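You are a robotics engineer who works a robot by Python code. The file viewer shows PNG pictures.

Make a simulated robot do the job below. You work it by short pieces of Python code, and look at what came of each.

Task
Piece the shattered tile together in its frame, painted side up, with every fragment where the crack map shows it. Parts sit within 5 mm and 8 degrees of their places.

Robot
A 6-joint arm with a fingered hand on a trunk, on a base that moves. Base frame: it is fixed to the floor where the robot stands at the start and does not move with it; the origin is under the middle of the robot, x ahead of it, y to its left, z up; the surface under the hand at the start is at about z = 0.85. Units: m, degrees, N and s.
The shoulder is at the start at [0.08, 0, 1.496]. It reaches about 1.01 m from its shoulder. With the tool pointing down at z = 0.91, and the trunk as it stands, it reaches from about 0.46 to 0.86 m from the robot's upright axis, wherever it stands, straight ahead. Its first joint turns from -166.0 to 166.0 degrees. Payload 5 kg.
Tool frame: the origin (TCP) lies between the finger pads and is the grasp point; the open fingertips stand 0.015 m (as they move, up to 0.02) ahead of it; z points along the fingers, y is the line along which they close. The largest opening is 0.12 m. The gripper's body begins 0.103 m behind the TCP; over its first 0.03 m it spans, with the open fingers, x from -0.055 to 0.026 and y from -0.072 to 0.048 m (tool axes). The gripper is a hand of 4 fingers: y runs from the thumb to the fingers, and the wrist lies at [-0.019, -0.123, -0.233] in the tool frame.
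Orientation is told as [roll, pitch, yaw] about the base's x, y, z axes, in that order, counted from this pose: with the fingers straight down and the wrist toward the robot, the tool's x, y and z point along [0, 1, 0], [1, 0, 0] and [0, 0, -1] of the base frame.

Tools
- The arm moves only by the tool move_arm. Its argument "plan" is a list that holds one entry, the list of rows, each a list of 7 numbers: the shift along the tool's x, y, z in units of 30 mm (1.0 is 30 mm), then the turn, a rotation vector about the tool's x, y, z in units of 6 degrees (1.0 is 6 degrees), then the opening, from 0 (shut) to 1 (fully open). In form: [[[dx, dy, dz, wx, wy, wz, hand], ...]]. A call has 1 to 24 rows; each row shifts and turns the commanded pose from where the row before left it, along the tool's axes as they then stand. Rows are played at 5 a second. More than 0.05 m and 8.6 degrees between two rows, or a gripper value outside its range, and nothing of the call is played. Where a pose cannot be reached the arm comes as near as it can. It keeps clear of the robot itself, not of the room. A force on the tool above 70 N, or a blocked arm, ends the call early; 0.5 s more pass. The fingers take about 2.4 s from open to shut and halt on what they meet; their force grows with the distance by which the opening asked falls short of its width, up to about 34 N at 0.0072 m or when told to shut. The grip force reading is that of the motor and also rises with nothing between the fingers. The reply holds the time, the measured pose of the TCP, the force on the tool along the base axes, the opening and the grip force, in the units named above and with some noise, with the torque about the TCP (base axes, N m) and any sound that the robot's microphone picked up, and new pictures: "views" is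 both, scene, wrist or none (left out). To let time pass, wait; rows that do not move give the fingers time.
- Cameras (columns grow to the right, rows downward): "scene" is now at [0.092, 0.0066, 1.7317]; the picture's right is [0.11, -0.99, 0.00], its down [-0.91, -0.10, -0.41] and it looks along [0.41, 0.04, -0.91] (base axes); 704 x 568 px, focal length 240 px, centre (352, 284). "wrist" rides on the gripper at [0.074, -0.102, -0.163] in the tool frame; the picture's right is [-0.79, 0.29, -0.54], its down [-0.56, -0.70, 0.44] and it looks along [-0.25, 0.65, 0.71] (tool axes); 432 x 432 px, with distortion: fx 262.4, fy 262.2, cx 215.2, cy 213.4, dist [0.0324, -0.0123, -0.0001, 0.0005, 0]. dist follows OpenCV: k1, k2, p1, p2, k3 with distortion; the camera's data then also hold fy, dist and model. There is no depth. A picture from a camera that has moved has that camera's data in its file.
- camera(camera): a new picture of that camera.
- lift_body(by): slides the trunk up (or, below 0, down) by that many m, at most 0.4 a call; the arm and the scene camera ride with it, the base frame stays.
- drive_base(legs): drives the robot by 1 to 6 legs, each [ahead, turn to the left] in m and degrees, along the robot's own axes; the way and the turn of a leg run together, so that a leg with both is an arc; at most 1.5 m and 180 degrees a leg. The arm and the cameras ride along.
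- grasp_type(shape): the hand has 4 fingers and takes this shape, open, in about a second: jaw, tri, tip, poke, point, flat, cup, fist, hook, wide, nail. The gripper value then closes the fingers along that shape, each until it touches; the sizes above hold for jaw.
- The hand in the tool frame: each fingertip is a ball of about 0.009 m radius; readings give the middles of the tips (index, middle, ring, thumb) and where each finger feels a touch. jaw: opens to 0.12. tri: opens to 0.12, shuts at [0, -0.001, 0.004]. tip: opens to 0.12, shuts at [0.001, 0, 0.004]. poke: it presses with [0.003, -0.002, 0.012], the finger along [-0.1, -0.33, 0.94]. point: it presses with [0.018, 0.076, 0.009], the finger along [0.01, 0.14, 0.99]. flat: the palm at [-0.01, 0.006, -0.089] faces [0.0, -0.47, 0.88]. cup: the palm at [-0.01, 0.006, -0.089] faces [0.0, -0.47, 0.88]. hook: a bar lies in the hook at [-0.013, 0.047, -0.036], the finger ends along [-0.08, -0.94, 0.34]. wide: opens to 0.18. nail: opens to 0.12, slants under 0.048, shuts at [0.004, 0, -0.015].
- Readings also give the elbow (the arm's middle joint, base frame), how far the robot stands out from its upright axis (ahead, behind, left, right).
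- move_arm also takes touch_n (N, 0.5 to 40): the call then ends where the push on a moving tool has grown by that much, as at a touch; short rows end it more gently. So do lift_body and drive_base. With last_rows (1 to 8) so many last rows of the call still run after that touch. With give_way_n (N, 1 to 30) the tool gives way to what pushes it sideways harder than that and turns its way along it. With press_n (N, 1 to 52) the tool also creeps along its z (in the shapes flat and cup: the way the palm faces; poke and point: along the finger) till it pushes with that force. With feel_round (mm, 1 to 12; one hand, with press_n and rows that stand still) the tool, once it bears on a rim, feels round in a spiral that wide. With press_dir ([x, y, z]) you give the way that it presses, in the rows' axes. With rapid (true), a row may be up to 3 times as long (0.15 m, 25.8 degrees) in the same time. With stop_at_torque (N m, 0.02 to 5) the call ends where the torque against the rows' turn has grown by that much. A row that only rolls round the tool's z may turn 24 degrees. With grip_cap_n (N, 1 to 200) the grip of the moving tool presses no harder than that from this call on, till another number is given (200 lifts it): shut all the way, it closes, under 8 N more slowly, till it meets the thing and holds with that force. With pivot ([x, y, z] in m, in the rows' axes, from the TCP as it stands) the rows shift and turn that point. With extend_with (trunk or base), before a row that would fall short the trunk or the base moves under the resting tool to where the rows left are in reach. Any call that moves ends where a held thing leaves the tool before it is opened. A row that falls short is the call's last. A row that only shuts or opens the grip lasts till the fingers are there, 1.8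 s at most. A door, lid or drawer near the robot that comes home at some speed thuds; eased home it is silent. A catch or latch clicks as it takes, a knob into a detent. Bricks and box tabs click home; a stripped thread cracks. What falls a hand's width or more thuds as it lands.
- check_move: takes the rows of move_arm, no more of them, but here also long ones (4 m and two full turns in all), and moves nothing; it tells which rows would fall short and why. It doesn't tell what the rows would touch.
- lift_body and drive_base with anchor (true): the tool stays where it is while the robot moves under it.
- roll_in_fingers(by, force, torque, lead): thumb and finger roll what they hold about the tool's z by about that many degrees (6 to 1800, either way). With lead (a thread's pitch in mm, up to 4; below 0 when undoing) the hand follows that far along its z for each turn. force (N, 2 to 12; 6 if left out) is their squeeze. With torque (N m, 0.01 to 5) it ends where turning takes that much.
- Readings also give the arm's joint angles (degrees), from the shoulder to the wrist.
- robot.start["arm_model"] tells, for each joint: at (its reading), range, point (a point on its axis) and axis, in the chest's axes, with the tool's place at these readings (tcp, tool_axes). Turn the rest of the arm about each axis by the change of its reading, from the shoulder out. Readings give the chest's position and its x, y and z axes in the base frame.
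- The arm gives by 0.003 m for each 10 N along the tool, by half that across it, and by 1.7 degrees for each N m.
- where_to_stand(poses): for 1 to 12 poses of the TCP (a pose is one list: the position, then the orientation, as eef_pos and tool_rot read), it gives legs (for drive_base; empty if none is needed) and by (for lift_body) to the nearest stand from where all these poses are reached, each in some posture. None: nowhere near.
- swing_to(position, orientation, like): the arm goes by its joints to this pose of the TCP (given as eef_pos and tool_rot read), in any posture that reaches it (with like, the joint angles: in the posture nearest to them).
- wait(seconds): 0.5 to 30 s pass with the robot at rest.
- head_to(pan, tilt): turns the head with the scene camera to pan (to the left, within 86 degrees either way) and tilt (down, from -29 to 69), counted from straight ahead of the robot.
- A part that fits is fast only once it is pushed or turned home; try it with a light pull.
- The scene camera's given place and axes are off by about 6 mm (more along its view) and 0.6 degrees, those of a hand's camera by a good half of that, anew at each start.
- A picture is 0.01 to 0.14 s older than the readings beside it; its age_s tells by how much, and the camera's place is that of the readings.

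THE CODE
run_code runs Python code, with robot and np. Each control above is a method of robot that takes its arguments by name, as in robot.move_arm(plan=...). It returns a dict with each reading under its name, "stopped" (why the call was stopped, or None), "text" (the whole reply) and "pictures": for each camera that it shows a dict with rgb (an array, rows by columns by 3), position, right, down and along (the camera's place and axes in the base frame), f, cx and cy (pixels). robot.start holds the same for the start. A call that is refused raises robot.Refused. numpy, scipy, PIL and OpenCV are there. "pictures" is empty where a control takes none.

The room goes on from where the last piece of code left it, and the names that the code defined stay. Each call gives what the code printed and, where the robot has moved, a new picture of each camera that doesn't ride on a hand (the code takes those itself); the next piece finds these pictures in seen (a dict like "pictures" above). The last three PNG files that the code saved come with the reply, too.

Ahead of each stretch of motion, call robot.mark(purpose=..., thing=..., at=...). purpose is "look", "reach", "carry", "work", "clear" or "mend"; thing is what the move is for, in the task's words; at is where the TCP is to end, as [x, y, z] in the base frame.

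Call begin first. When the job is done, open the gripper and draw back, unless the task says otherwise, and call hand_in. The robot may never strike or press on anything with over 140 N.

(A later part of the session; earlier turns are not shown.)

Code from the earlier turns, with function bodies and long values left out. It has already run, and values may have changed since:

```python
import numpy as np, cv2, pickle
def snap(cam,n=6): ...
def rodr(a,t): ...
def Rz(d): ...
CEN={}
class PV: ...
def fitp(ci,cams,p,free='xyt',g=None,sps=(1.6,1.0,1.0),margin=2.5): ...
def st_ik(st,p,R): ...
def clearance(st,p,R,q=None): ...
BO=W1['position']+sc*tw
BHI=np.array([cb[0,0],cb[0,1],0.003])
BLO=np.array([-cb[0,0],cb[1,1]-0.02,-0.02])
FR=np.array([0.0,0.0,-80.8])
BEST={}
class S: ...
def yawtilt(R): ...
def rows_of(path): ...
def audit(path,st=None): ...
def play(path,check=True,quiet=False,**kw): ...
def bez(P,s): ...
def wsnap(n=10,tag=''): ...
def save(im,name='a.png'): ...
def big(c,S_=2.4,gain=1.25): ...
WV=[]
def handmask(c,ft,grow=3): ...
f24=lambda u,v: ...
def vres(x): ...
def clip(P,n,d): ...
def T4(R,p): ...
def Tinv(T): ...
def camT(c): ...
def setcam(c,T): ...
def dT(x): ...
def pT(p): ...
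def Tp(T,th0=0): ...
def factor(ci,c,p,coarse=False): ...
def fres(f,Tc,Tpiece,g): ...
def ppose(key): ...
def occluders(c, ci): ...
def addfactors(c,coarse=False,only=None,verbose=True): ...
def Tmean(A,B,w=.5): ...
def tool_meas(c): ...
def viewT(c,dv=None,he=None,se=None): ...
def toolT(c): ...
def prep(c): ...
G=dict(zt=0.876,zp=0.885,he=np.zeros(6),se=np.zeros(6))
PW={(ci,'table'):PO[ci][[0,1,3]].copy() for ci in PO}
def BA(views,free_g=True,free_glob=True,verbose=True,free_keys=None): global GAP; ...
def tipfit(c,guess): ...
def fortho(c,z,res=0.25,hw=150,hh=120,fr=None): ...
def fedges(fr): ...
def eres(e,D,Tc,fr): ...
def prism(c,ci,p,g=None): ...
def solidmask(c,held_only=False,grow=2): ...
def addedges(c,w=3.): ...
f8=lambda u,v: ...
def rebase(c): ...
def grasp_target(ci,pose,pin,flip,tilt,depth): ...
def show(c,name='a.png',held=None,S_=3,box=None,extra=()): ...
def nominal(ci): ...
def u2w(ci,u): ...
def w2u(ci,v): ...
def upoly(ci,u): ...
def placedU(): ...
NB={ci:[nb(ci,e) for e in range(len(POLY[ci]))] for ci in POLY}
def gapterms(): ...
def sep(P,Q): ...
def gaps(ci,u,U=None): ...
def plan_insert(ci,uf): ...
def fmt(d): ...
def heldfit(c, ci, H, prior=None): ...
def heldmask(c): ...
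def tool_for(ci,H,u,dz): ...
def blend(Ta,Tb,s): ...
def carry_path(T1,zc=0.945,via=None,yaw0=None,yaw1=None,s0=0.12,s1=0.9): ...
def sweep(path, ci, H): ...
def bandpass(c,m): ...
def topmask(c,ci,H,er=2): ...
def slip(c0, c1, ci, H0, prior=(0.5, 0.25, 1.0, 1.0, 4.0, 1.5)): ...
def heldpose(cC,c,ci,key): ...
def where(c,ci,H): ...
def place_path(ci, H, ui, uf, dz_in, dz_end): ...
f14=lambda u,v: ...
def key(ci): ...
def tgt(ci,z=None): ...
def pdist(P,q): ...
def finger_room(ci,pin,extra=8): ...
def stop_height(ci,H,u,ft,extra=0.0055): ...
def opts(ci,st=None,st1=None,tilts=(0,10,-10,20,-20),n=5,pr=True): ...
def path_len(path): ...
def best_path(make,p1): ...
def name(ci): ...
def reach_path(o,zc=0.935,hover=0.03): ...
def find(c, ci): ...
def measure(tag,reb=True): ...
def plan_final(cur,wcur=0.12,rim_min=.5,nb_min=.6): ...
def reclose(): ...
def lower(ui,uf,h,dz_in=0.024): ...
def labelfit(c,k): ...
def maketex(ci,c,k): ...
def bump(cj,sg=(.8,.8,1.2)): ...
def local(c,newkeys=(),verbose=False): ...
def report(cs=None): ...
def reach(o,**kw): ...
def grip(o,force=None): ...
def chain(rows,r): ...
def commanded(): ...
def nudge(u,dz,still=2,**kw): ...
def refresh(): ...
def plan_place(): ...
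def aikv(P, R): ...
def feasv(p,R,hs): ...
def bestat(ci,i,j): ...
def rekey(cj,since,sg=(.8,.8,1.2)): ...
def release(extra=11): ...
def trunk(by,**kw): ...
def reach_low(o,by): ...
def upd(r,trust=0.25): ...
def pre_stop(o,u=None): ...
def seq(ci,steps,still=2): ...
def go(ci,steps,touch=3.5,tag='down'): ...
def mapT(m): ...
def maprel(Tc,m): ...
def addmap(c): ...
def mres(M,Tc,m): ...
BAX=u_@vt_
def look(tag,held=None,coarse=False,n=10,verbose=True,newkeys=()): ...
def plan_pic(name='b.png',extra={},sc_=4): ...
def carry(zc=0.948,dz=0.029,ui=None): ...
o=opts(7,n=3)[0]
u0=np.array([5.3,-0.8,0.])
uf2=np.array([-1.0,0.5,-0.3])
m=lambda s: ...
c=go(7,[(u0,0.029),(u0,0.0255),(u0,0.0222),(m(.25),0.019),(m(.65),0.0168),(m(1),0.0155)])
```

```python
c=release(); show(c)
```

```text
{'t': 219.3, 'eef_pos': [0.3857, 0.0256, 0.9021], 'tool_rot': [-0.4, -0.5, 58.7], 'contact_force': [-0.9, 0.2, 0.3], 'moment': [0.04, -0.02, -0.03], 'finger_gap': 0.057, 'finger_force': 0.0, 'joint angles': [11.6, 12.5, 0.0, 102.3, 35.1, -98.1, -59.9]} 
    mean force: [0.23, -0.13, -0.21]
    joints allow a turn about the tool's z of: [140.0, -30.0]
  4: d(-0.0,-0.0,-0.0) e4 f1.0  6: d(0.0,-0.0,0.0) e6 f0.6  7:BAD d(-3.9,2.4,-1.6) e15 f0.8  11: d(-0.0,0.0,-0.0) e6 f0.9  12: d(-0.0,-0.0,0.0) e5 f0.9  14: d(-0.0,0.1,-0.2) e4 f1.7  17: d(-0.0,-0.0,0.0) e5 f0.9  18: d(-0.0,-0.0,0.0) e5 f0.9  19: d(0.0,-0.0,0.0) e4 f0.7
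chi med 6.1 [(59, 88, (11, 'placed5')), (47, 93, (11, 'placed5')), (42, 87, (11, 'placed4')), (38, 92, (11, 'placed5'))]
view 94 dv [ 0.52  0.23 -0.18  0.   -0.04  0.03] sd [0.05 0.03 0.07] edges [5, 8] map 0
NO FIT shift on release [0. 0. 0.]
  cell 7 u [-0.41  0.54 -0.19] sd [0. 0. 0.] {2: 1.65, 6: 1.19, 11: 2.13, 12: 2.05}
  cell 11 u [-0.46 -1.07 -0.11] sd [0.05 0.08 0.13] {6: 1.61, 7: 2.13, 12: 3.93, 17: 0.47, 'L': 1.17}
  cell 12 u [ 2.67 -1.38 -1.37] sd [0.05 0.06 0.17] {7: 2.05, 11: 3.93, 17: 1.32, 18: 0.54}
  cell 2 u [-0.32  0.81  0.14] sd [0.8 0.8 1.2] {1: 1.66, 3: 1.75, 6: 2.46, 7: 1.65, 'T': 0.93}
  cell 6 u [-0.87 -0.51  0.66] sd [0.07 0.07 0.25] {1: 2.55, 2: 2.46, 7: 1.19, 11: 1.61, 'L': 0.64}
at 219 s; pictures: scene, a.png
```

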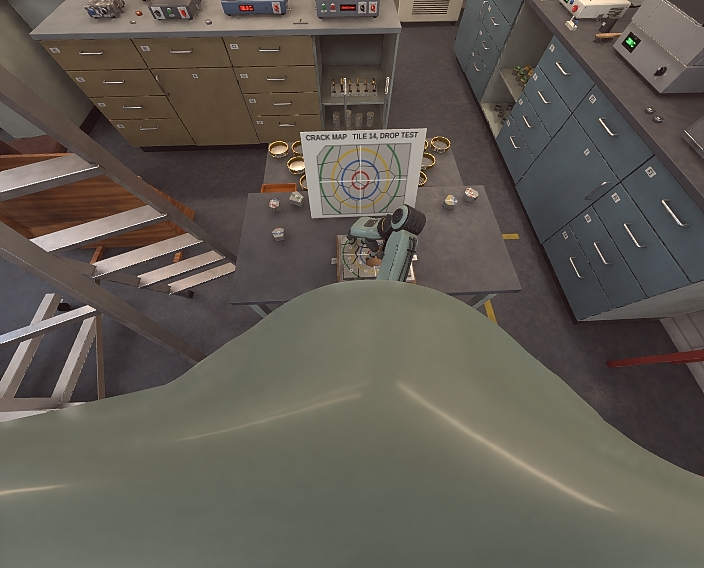

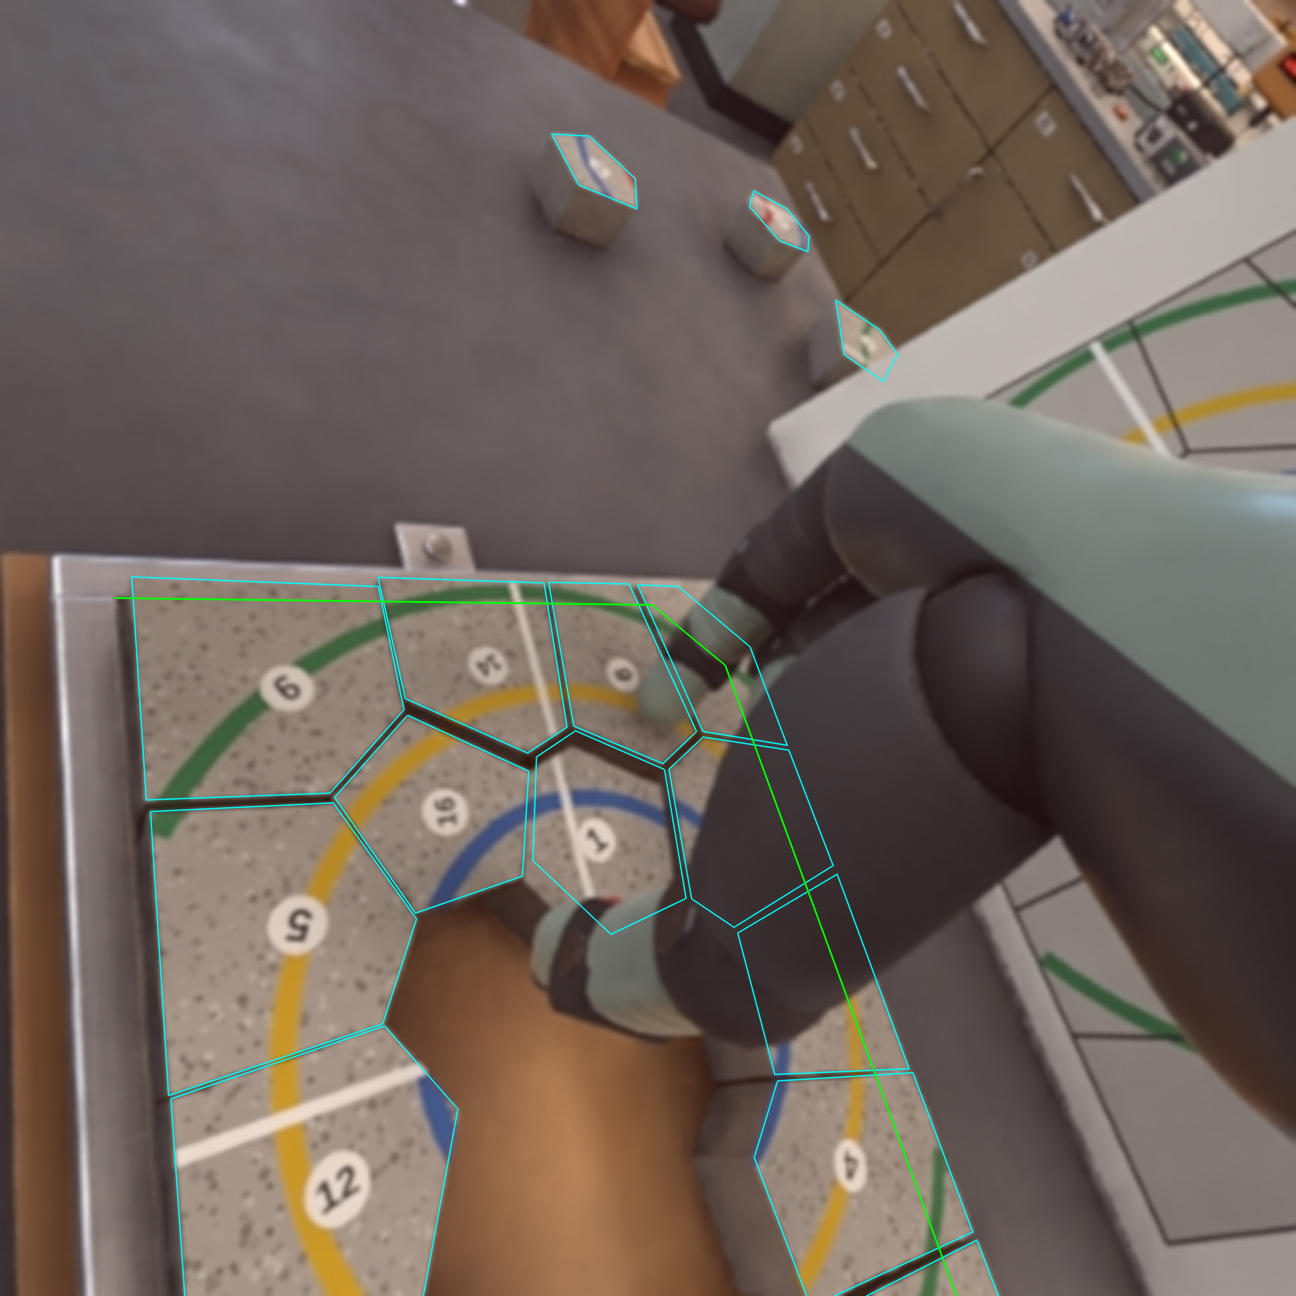

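```python
def refit(ci,c,rng=5,step=2.5):
    k=key(ci); u0=w2u(ci,PW[k]); res_=[]
    for dx in np.arange(-rng,rng+.1,step):
        for dy in np.arange(-rng,rng+.1,step):
            v=u2w(ci,u0+[dx,dy,0]); p=np.array([v[0],v[1],G['zp'],v[2],0,0.])
            try: f=factor(ci,c,p,False)
            except Exception: f=None
            if f is not None and f['con']>70: res_.append((f['e'],f))
    res_.sort(key=lambda t:t[0])
    for e,f in res_[:4]: print(round(e,1),np.round(w2u(ci,f['x'][[0,1,3]]),2),round(f['frac'],2))
    f=res_[0][1]; PW[k]=f['x'][[0,1,3]].copy(); addfactors(c,only=[ci]); local(c,[k]); report([ci])
refit(7,c); show(c,S_=6,box=(120,200,270,350))
x,vs=fitp(7,[c],ppose(key(7)),'xyztr',sps=(1,1)); print(np.round((x[:3]-ppose(key(7))[:3])*1000,1),np.round(x[3:6],1))
```

```text
4.3 [ 3.87 -3.19 -1.2 ] 0.66
4.3 [ 3.87 -3.19 -1.2 ] 0.66
4.3 [ 3.87 -3.2  -1.2 ] 0.66
4.3 [ 3.87 -3.2  -1.2 ] 0.66
  7: d(-0.0,0.0,-0.0) e4 f0.7
  cell 7 u [ 3.88 -3.2  -1.19] sd [0.04 0.04 0.08] {2: 4.29, 6: 6.46, 11: 4.54, 12: 0.1}
[-0.3 -0.1  0.4] [-82.   -0.2   0.2]
at 219 s; pictures: a.png
```

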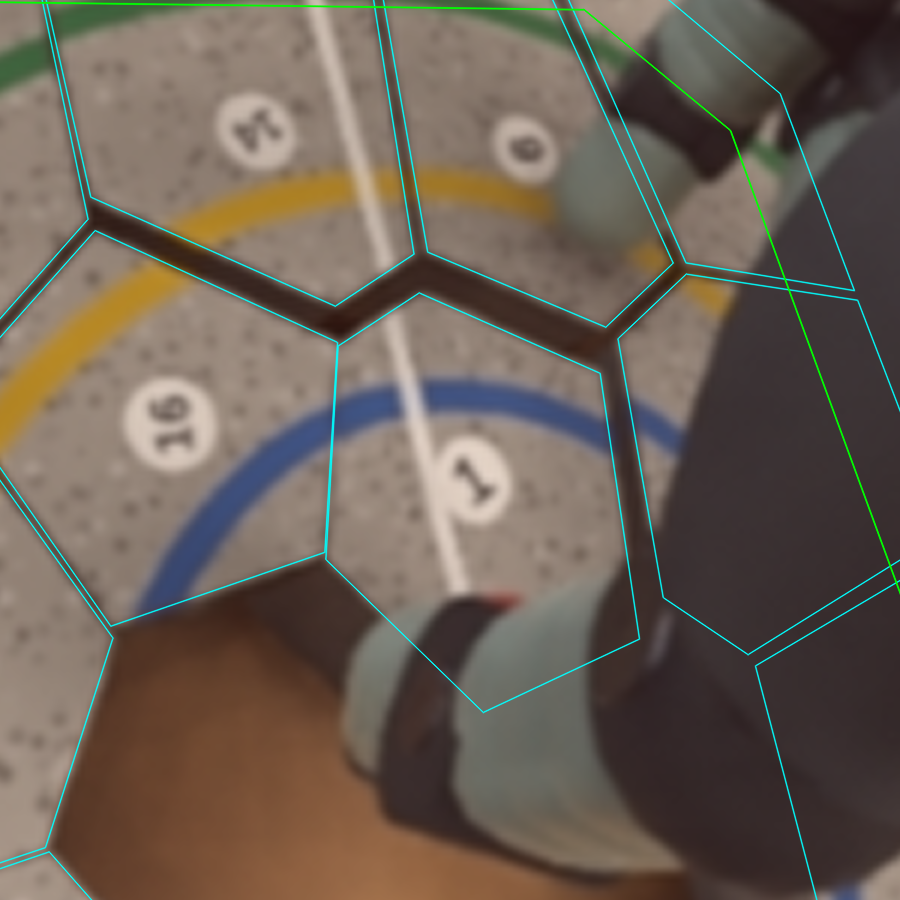

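```python
def t2w(q,z): return np.r_[FR[:2]+Rz(FR[2])[:2,:2]@np.array(q)/1000,z]
def w2t(p): return Rz(FR[2])[:2,:2].T@(np.array(p)[:2]-FR[:2])*1000
def tipclear(P,skip=()):
    # least distance from a fingertip ball at P to the placed fragments
    o={}
    for cj,u in placedU().items():
        if cj in skip: continue
        d=np.hypot(pdist(upoly(cj,u),w2t(P)),max(0,P[2]-G['zp'])*1000)-9
        if d<8: o[cj]=d
    return o
def pushpts(ci,du,stand=2.5):
    # where a fingertip ball stands before and after pushing fragment ci through its middle by du
    u=placedU()[ci]; P=upoly(ci,u); d=np.array(du)/np.linalg.norm(du); c0=CEN[ci]+u[:2]
    s=np.arange(5,60,.05); s0=s[np.argmax([pdist(P,c0-d*t)>=9 for t in s])]
    return c0-d*(s0+stand),c0-d*s0+np.array(du)
print(rebase(WV[-1])); ft=np.array(S.r['fingertips']); print(ft)
u=placedU()[7]; qa,qb=pushpts(7,np.array([-1.2,0.9])-u[:2],3.0); print(qa,qb,'thumb now',w2t(S.p+S.R@ft[3]))
zt_=G['zp']-0.003
R1=S.R@rodr([1,0,0],np.radians(-12)); 
if (R1@ft[3])[2]>(R1@ft[0])[2]: R1=S.R@rodr([1,0,0],np.radians(12))
pa=t2w(qa,zt_)-R1@ft[3]; pb=t2w(qb,zt_)-R1@ft[3]
T0=T4(S.R,S.p); Ta=T4(R1,pa)
path=[]
for s,lag in ((.35,.0030),(.72,.0030),(1,0)):
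    p,R=blend(T0,Ta,s); path.append((p+[0,0,lag]+(np.r_[(pa-S.p)[:2]*(.3 if s<.9 else 0),0]),R,S.g))
path+=[(pa+(pb-pa)*s,R1,S.g) for s in (.35,.7,1,1)]
for p,R,g in path: print(np.round(w2t(p+R@ft[3]),1),round(((p+R@ft[3])[2]-G['zp'])*1000,1),fmt(tipclear(p+R@ft[3])),fmt(tipclear(p+R@ft[0])))
print(audit(path),robot.check_move(plan=[rows_of(path)])['text'])
```

```text
(array([ 0.1, -0.4, -0.3]), array([-0.09, -0.08,  0.26]))
[[ 0.      0.0376  0.005 ]
 [-0.0106 -0.0057 -0.0563]
 [-0.0327 -0.0078 -0.0661]
 [-0.0006 -0.0389  0.0034]]
[-13.22274487 -13.87693515] [-20.63404997  -7.89551324] thumb now [-17.5394181  -12.92067301]
[-14.2 -14. ] 9.2 {7: 5.64} {6: 4.69}
[-12.7 -14.3] 3.9 {7: 4.2} {6: 5.34}
[-13.2 -13.9] -3.0 {7: 2.89} {6: 2.83}
[-15.8 -11.8] -3.0 {7: -0.32} {6: 2.83}
[-18.4  -9.7] -3.0 {7: -3.54} {6: 2.83}
[-20.6  -7.9] -3.0 {7: -6.29} {6: 2.83}
[-20.6  -7.9] -3.0 {7: -6.29} {6: 2.83}
{'n': 7, 'margin': 16.4, 'board': 0.144, 'elbow': 0.056, 'dq': 5} every row is in reach
fingertips at the last pose, as now bent (base frame): [[0.409, 0.061, 0.899], [0.39, 0.009, 0.95], [0.406, -0.006, 0.959], [0.37, -0.002, 0.885]]
at 219 s; pictures: scene
```

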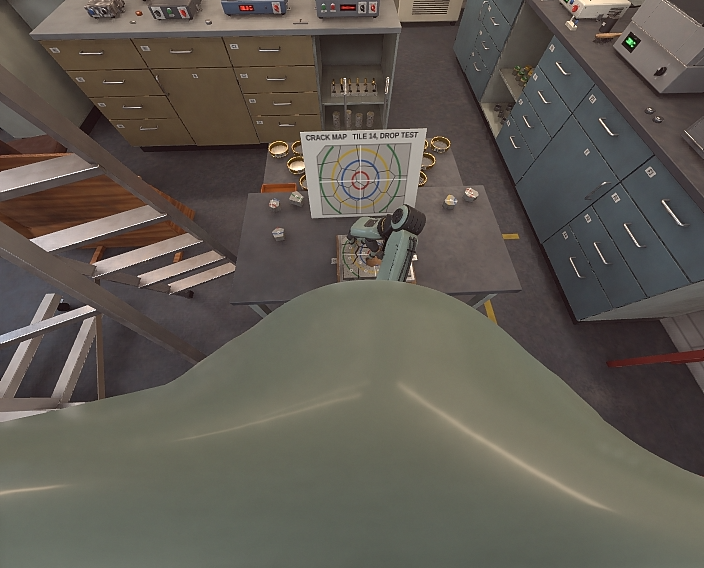

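```python
robot.mark(purpose='mend',thing=name(7),at=pb.tolist())
r=play(path,touch_n=4)
bump(7,(5,5,4)); PW[key(7)]=u2w(7,np.array([-0.8,0.6,-0.5]))
for k in (2,6,11,12): bump(k,(.5,.5,.8))
c=look('pushed7'); report([7,6,2,11,12]); show(c)
```

```text
{'t': 221.1, 'eef_pos': [0.3897, 0.028, 0.8951], 'tool_rot': [-0.3, -12.7, 58.3], 'contact_force': [-1.0, 0.2, -0.1], 'moment': [-0.02, 0.0, -0.03], 'finger_gap': 0.0573, 'finger_force': 0.1, 'joint angles': [16.8, 9.6, 0.0, 99.4, 47.4, -91.2, -66.1]} 
    touch: [-, -, -, [-0.0018, -0.0297, 0.0044]]
    joints allow a turn about the tool's z of: [150.0, -50.0]
  3: d(0.1,-0.1,-0.3) e4 f0.3  4: d(-0.0,-0.0,0.0) e4 f0.9  6: d(0.0,-0.0,0.0) e8 f0.7  7: d(0.0,-0.0,0.0) e4 f0.7  11: d(0.0,0.0,0.0) e5 f0.9  12: d(-0.0,-0.0,-0.0) e4 f0.9  17: d(-0.0,-0.0,-0.0) e4 f1.0  18: d(-0.0,-0.0,0.1) e5 f1.0  19: d(0.0,-0.0,-0.1) e4 f0.6
chi med 6.8 [(59, 88, (11, 'placed5')), (47, 93, (11, 'placed5')), (39, 95, (11, 'placed7')), (38, 92, (11, 'placed5'))]
view 95 dv [ 0.25  0.49  0.25 -0.02 -0.01  0.02] sd [0.05 0.03 0.06] edges [5] map 0
  cell 7 u [-1.    1.36  0.36] sd [0.05 0.05 0.09] {2: 0.98, 6: 0.61, 11: 1.85, 12: 2.45}
  cell 6 u [-0.98 -0.38  0.5 ] sd [0.1  0.08 0.24] {1: 2.47, 2: 2.53, 7: 0.61, 11: 1.69, 'L': 0.56}
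  cell 2 u [-0.32  0.81  0.14] sd [0.94 0.94 1.44] {1: 1.66, 3: 1.82, 6: 2.53, 7: 0.98, 'T': 0.93}
  cell 11 u [-0.51 -0.94 -0.08] sd [0.07 0.08 0.14] {6: 1.69, 7: 1.85, 12: 3.92, 17: 0.6, 'L': 1.13}
  cell 12 u [ 2.65 -1.3  -1.55] sd [0.06 0.05 0.16] {7: 2.45, 11: 3.92, 17: 1.33, 18: 0.57}
at 221 s; pictures: scene, a.png
```

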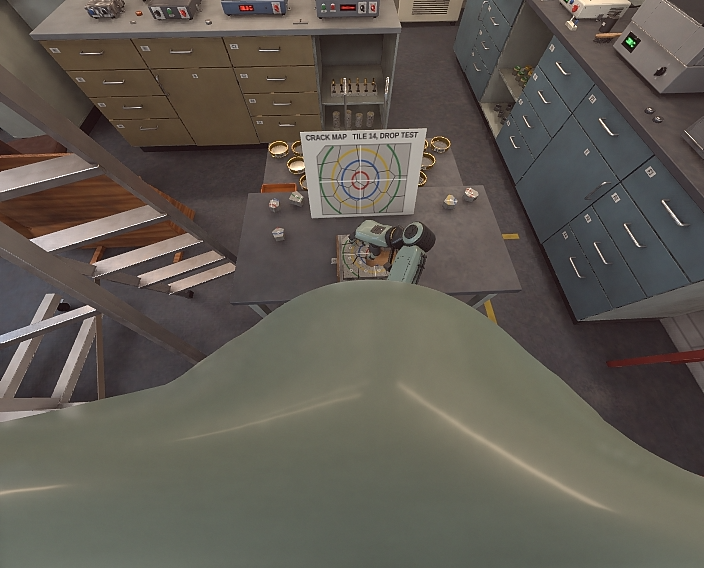

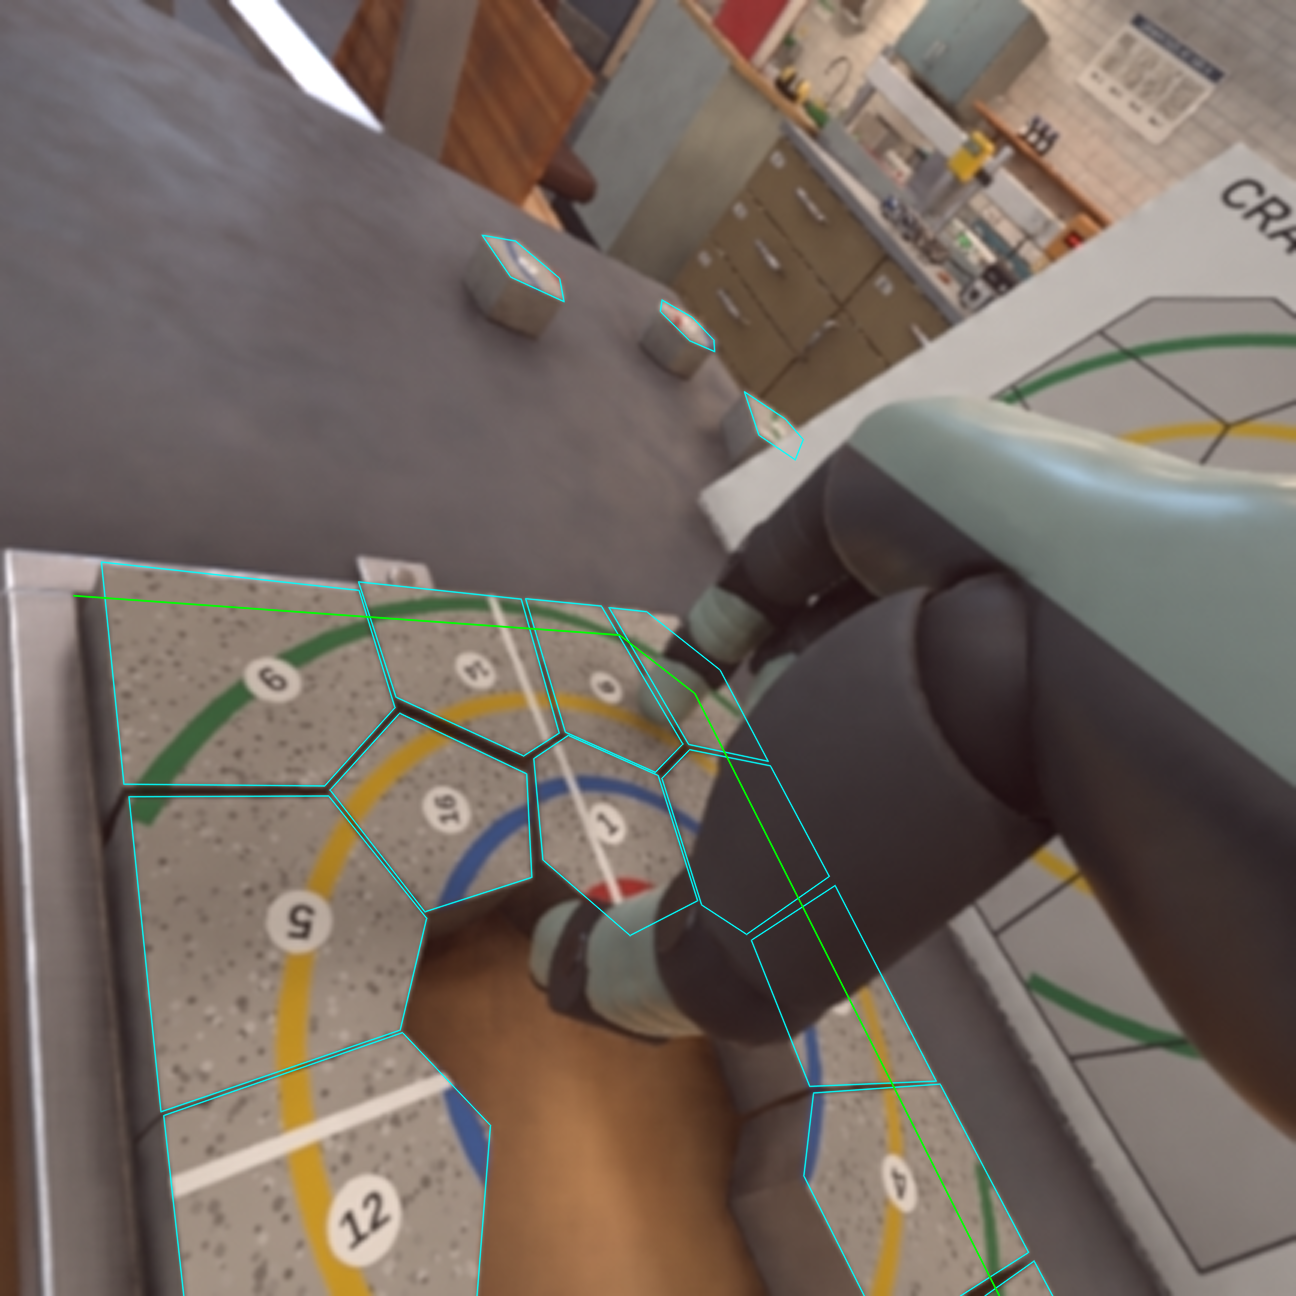

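```python
for d0,d1 in ((-0.12,0.03),(-0.15,0.03),(-0.15,0.06),(-0.18,0.06),(-0.15,0.0),(-0.22,0.06)):
    print(d0,d1); opts(13,st=S.base+(d0,),st1=S.base+(d1,),tilts=(0,-10,-15,-20,-25,10,20),n=3)
print(BO,np.round(BAX,3),BLO,BHI)
print([(round(p['cost'],1),[NB[13][e] for e in p['e']],round(p['ang'])) for p in BEST[13]])
print(PW[key(13)],PW[key(10)],PW[key(14)])
```

```text
-0.12 0.03
13 0 c4.3 nb[14, 12] dev9 off0 mg11 w40 tl-25 102>-75 m7,1 board0.023 room0.016
-0.15 0.03
13 0 c2.6 nb[14, 12] dev5 off0 mg11 w40 tl-20 98>-79 m9,1 board0.017 room0.017
13 1 c4.3 nb[14, 12] dev9 off0 mg11 w40 tl-25 102>-75 m17,1 board0.023 room0.016
13 2 c4.8 nb[14, 12] dev13 off0 mg9 w40 tl-25 106>-71 m11,3 board0.014 room0.014
-0.15 0.06
13 0 c2.2 nb[14, 12] dev5 off0 mg11 w40 tl-20 98>-79 m9,5 board0.017 room0.017
13 1 c2.8 nb[14, 12] dev9 off0 mg9 w40 tl-20 94>-83 m15,4 board0.026 room0.019
13 2 c2.9 nb[14, 12] dev13 off2 mg9 w40 tl-15 90>-87 m3,4 board0.016 room0.020
-0.18 0.06
13 0 c1.9 nb[14, 12] dev9 off0 mg9 w40 tl-15 94>-83 m8,5 board0.010 room0.019
13 1 c2.2 nb[14, 12] dev5 off0 mg11 w40 tl-20 98>-79 m17,5 board0.017 room0.017
13 2 c2.8 nb[14, 12] dev9 off0 mg11 w40 tl-20 102>-75 m11,7 board0.009 room0.016
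-0.15 0.0
-0.22 0.06
13 0 c1.9 nb[14, 12] dev9 off0 mg9 w40 tl-15 94>-83 m17,5 board0.010 room0.019
13 1 c2.2 nb[14, 12] dev5 off0 mg11 w40 tl-20 98>-79 m24,5 board0.017 room0.017
13 2 c2.8 nb[14, 12] dev9 off0 mg11 w40 tl-20 102>-75 m19,7 board0.009 room0.016
[0.63146796 0.05196718 0.98000208] [[ 0.159  0.424 -0.892]
 [-0.987  0.066 -0.145]
 [-0.003  0.903  0.429]] [-0.2096451  -0.15292434 -0.02      ] [0.2096451  0.16316509 0.003     ]
[(np.float64(1.6), [18, 8], 55), (np.float64(0.2), [18, 8], 59), (np.float64(0.3), [18, 8], 63), (np.float64(0.9), [18, 8], 67), (np.float64(2.2), [18, 8], 71), (np.float64(2.3), [19, 7], 113), (np.float64(1.2), [19, 7], 117), (np.float64(0.5), [19, 7], 121), (np.float64(0.3), [19, 7], 125), (np.float64(1.6), [19, 7], 129), (np.float64(3.5), [14, 12], 170), (np.float64(1.8), [14, 12], 174), (np.float64(0.7), [14, 12], 178), (np.float64(0.2), [14, 12], -178), (np.float64(0.7), [14, 12], -174), (np.float64(1.6), [14, 12], -170), (np.float64(2.9), [14, 12], -166)]
[ 0.58350549  0.40558209 96.82811211] [  0.62814371   0.32271316 165.92359198] [  0.44245983   0.35438492 241.35124176]
at 221 s; pictures: none, as the robot has not moved
```

```python
o=opts(13,st=S.base+(-0.14,),st1=S.base+(0.06,),tilts=(-20,),n=2)[0]; by=-0.06
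p0=S.p.copy(); back_=-S.R[:,1].copy(); back_[2]=0; first=(p0+0.003*back_+[0,0,0.007],S.R.copy(),S.g)
S.p=first[0].copy(); path,a,pg=reach_path(o,zc=0.945-by*0.6,hover=0.03-by); S.p=p0; path=[first]+path
print(audit(path)); 
for p,R,g in path: print(np.round(p,3),np.round(yawtilt(R)),np.round(clearance(S.st,p,R),3),np.round(st_ik(S.st,p,R)))
print([np.round(clearance(S.base+(-0.08+b,),path[-1][0]+[0,0,b],path[-1][1]),3) for b in (0,-.03,-.06)])
```

```text
13 0 c2.2 nb[14, 12] dev5 off0 mg11 w40 tl-20 98>-79 m5,5 board0.017 room0.017
13 1 c2.8 nb[14, 12] dev9 off0 mg9 w40 tl-20 94>-83 m12,4 board0.026 room0.019
path {'n': 14, 'margin': 14.4, 'board': 0.05, 'elbow': 0.057, 'dq': 14} bow 0 s0 0.05
{'n': 15, 'margin': 14.4, 'board': 0.05, 'elbow': 0.056, 'dq': 14}
[0.388 0.026 0.903] [59. -0.] [0.148 0.056] [ 17.  10. 101.  47. -93. -66.]
[0.388 0.026 0.909] [59. -0.] [0.151 0.057] [ 17.  10. 102.  47. -93. -65.]
[0.389 0.027 0.929] [59. -0.] [0.158 0.059] [ 16.  11. 104.  47. -96. -62.]
[0.397 0.043 0.955] [62. -2.] [0.161 0.064] [ 14.  13. 106.  45. -98. -60.]
[0.413 0.075 0.969] [68. -7.] [0.152 0.07 ] [  9.  16. 106.  43. -99. -63.]
[0.431 0.111 0.976] [ 74. -10.] [0.139 0.077] [  4.  19. 104.  42. -97. -66.]
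[0.45  0.148 0.981] [ 80. -14.] [0.123 0.086] [ -1.  21. 100.  40. -96. -69.]
[0.469 0.185 0.983] [ 85. -16.] [0.106 0.096] [ -5.  24.  96.  39. -93. -73.]
[0.488 0.222 0.985] [ 89. -19.] [0.09  0.109] [ -8.  28.  90.  38. -91. -76.]
[0.507 0.259 0.985] [ 93. -21.] [0.082 0.124] [-12.  31.  84.  38. -88. -80.]
[0.526 0.297 0.985] [ 97. -22.] [0.059 0.143] [-15.  36.  76.  37. -84. -83.]
[0.545 0.334 0.984] [ 98. -23.] [0.05  0.167] [-18.  40.  67.  36. -80. -85.]
[0.564 0.371 0.981] [ 98. -22.] [0.063 0.199] [-20.  46.  56.  35. -75. -86.]
[0.579 0.401 0.975] [ 98. -21.] [0.063 0.239] [-23.  53.  42.  34. -69. -88.]
[0.582 0.405 0.969] [ 98. -20.] [0.057 0.256] [-23.  56.  36.  34. -67. -89.]
[array([0.057, 0.256]), array([0.044, 0.226]), array([0.031, 0.196])]
at 221 s; pictures: none, as the robot has not moved
```

```python
robot.mark(purpose='reach',thing=name(13),at=pg.tolist()); r=play(path); assert not r['stopped']
c=look('high13',newkeys=[key(13)],n=12); show(c)
s_=snap('scene',8); save(np.clip(cv2.resize(s_['f32'][100:330,200:460],None,fx=4,fy=4,interpolation=cv2.INTER_CUBIC),0,255).astype(np.uint8),'b.png')
```

```text
{'t': 224.7, 'eef_pos': [0.5816, 0.405, 0.97], 'tool_rot': [-20.0, 0.0, 98.5], 'contact_force': [-0.6, -0.9, -0.1], 'moment': [0.02, 0.0, 0.0], 'finger_gap': 0.0557, 'finger_force': 0.1, 'joint angles': [-23.0, 56.3, 0.0, 35.6, 33.9, -67.0, -88.7]} 
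    joints allow a turn about the tool's z of: [140.0, 0.0]
  10: d(0.0,-0.0,-0.0) e4 f1.0  13: d(-0.0,0.0,0.1) e5 f1.2
chi med 5.8 [(51, 96, (10, 'table')), (40, 95, (11, 'placed7')), (33, 94, (11, 'placed6')), (30, 95, (12, 'placed4'))]
view 96 dv [-0.13  0.27  0.55 -0.09 -0.08 -0.07] sd [0.15 0.15 0.14] edges [] map 0
at 225 s; pictures: scene, a.png, b.png
```

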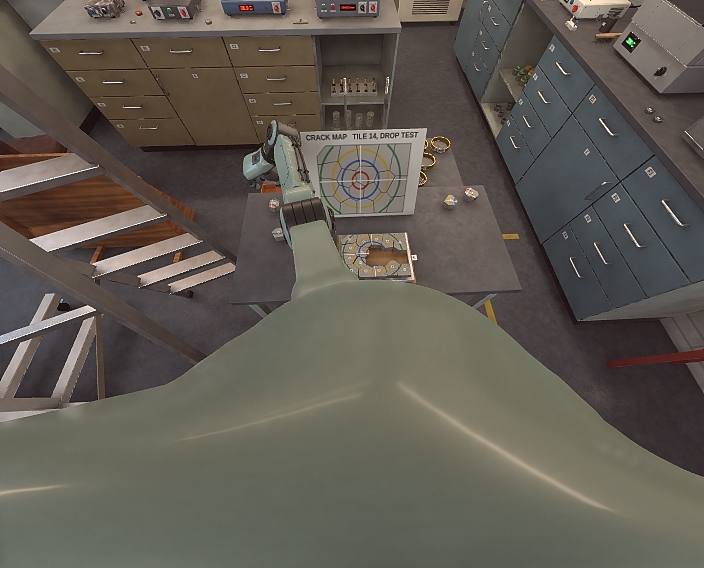

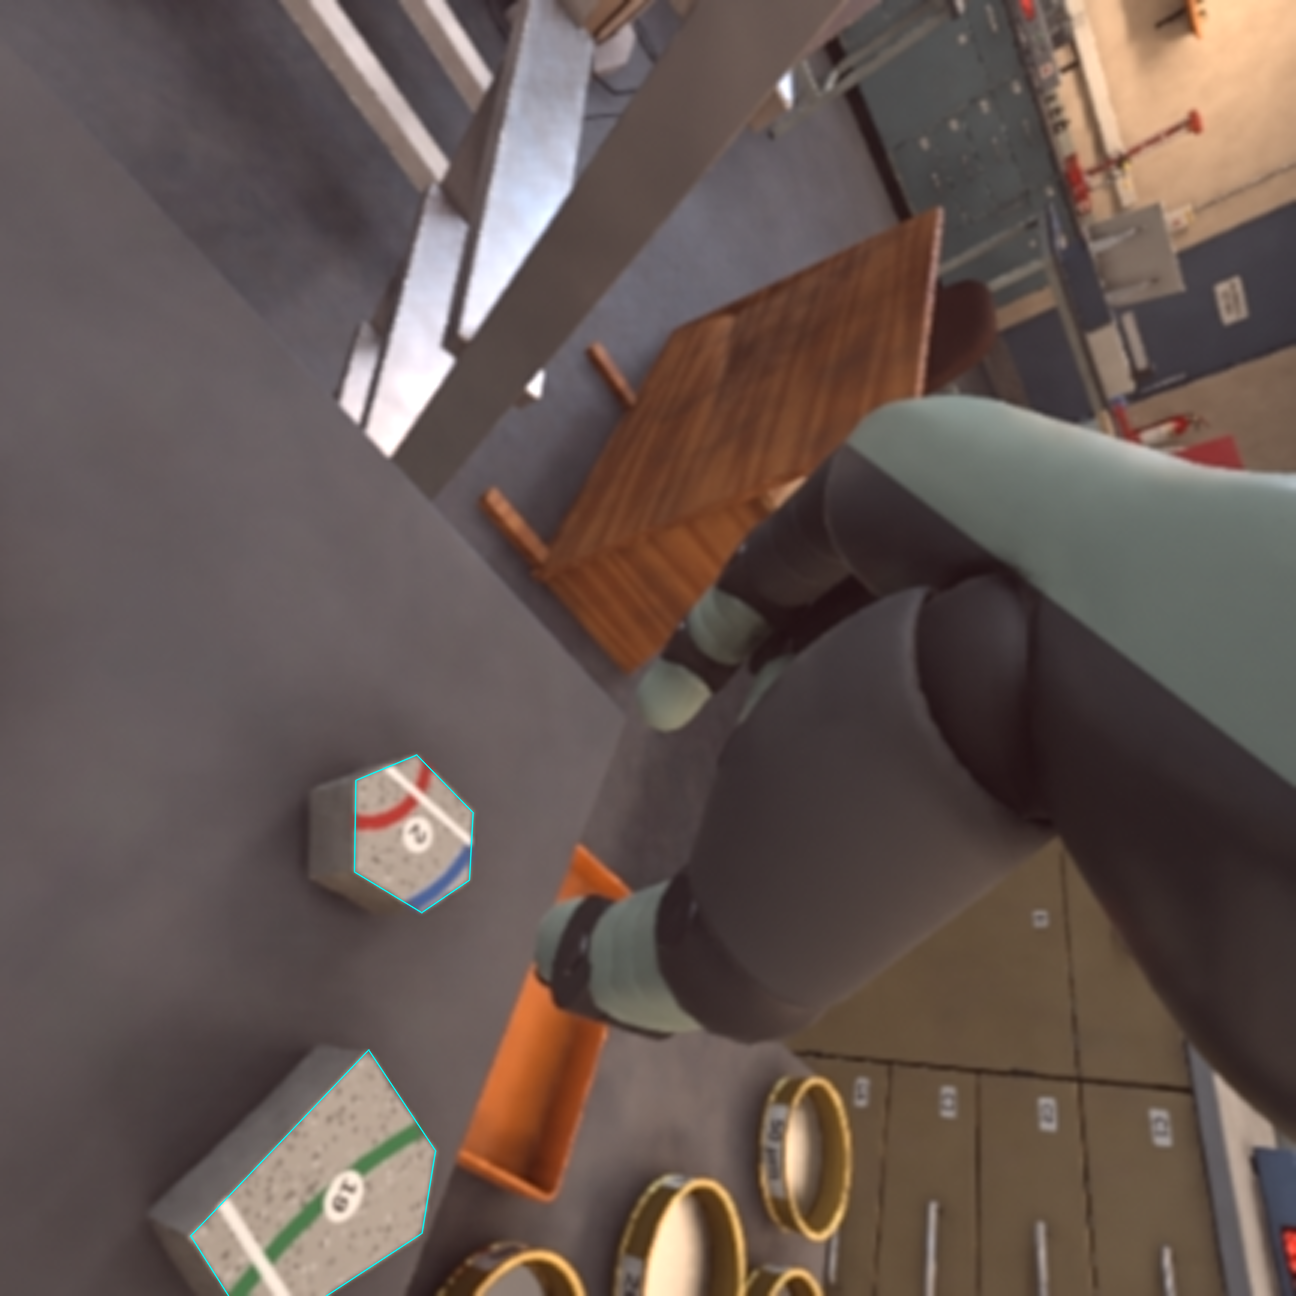

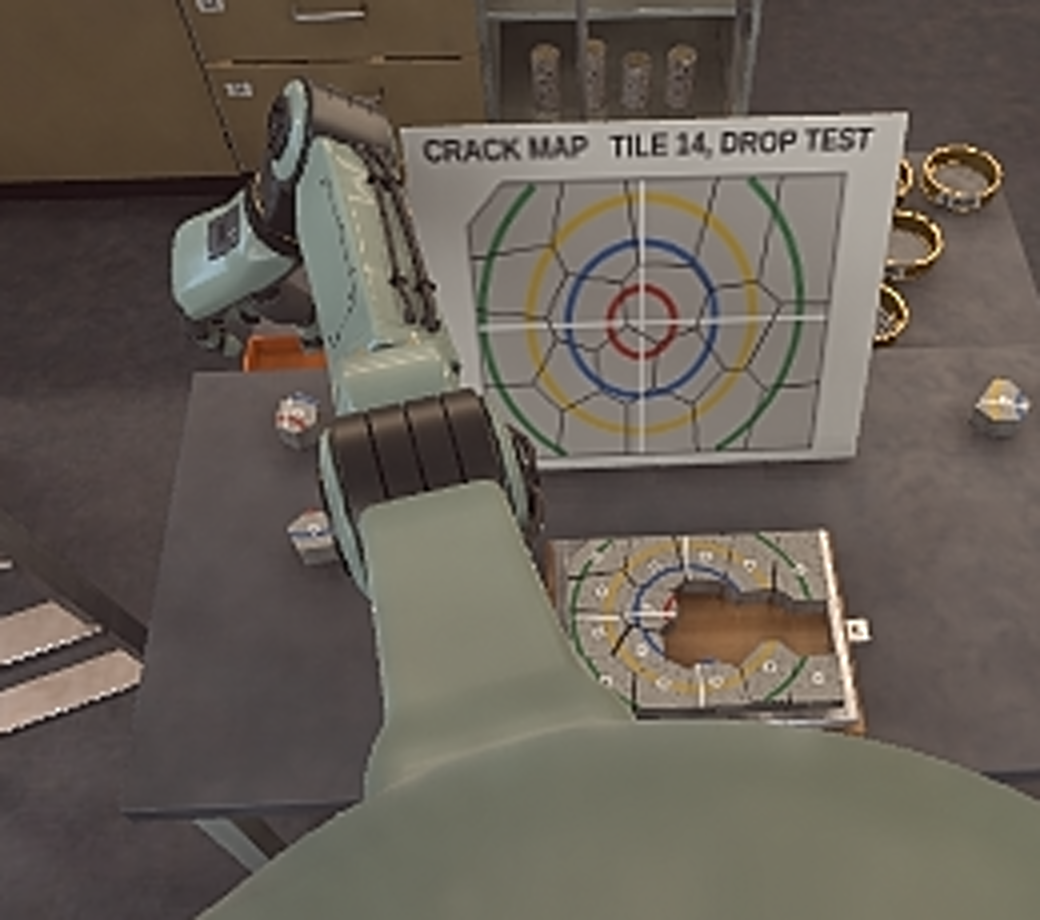

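```python
trunk(by); c=look('hover13',newkeys=[key(13)],n=20); print('rebase',rebase(c),find(c,13)); show(c,'b.png')
c=grip(o,force=14); show(c,held=S.H)
```

```text
{'t': 225.9, 'eef_pos': [0.5828, 0.4042, 0.9115], 'tool_rot': [-20.0, 0.0, 98.4], 'contact_force': [0.5, 0.0, 0.4], 'moment': [-0.01, -0.02, -0.01], 'finger_gap': 0.0557, 'finger_force': 0.0, 'joint angles': [-22.9, 56.4, 0.0, 35.8, 33.9, -67.1, -88.6]} 
stand [-0.1853  0.      0.     -0.14  ] [-0.635, 0.205]
  10: d(0.0,-0.1,-0.1) e5 f0.7  13: d(-0.0,0.0,-0.0) e6 f1.2
chi med 6.0 [(44, 97, (10, 'table')), (43, 96, (10, 'table')), (40, 95, (11, 'placed7')), (33, 94, (11, 'placed6'))]
view 97 dv [-0.79  0.78  0.54 -0.13 -0.08 -0.05] sd [0.09 0.08 0.14] edges [] map 0
rebase (array([2.5, 0.4, 1.2]), array([ 0.11, -0.16,  0.  ])) True
texture 1.19
grasp error mm [-1.7 -0.5 -1.1]
{'t': 229.1, 'eef_pos': [0.5797, 0.4057, 0.8784], 'tool_rot': [-20.0, 0.0, 98.4], 'contact_force': [-0.6, 0.3, 0.2], 'moment': [0.03, -0.01, 0.02], 'finger_gap': 0.035, 'finger_force': 13.6, 'joint angles': [-23.1, 56.5, 0.0, 30.0, 35.4, -62.4, -92.0]} 
    mean force: [-0.14, 0.12, 0.07]
    touch: [[0.001, 0.0186, 0.0056], -, -, [0.0018, -0.021, 0.0028]]
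    joints allow a turn about the tool's z of: [140.0, 0.0]
closure {'d': array([-0.04,  0.02,  0.02,  0.37,  0.  , -0.  ]), 'sd': array([0.05, 0.05, 0.05, 0.12, 0.02, 0.02]), 'e': 4.3, 'frac': np.float64(0.83)} w 39.5 top z in tool 1.4
at 229 s; pictures: scene, b.png, a.png
```

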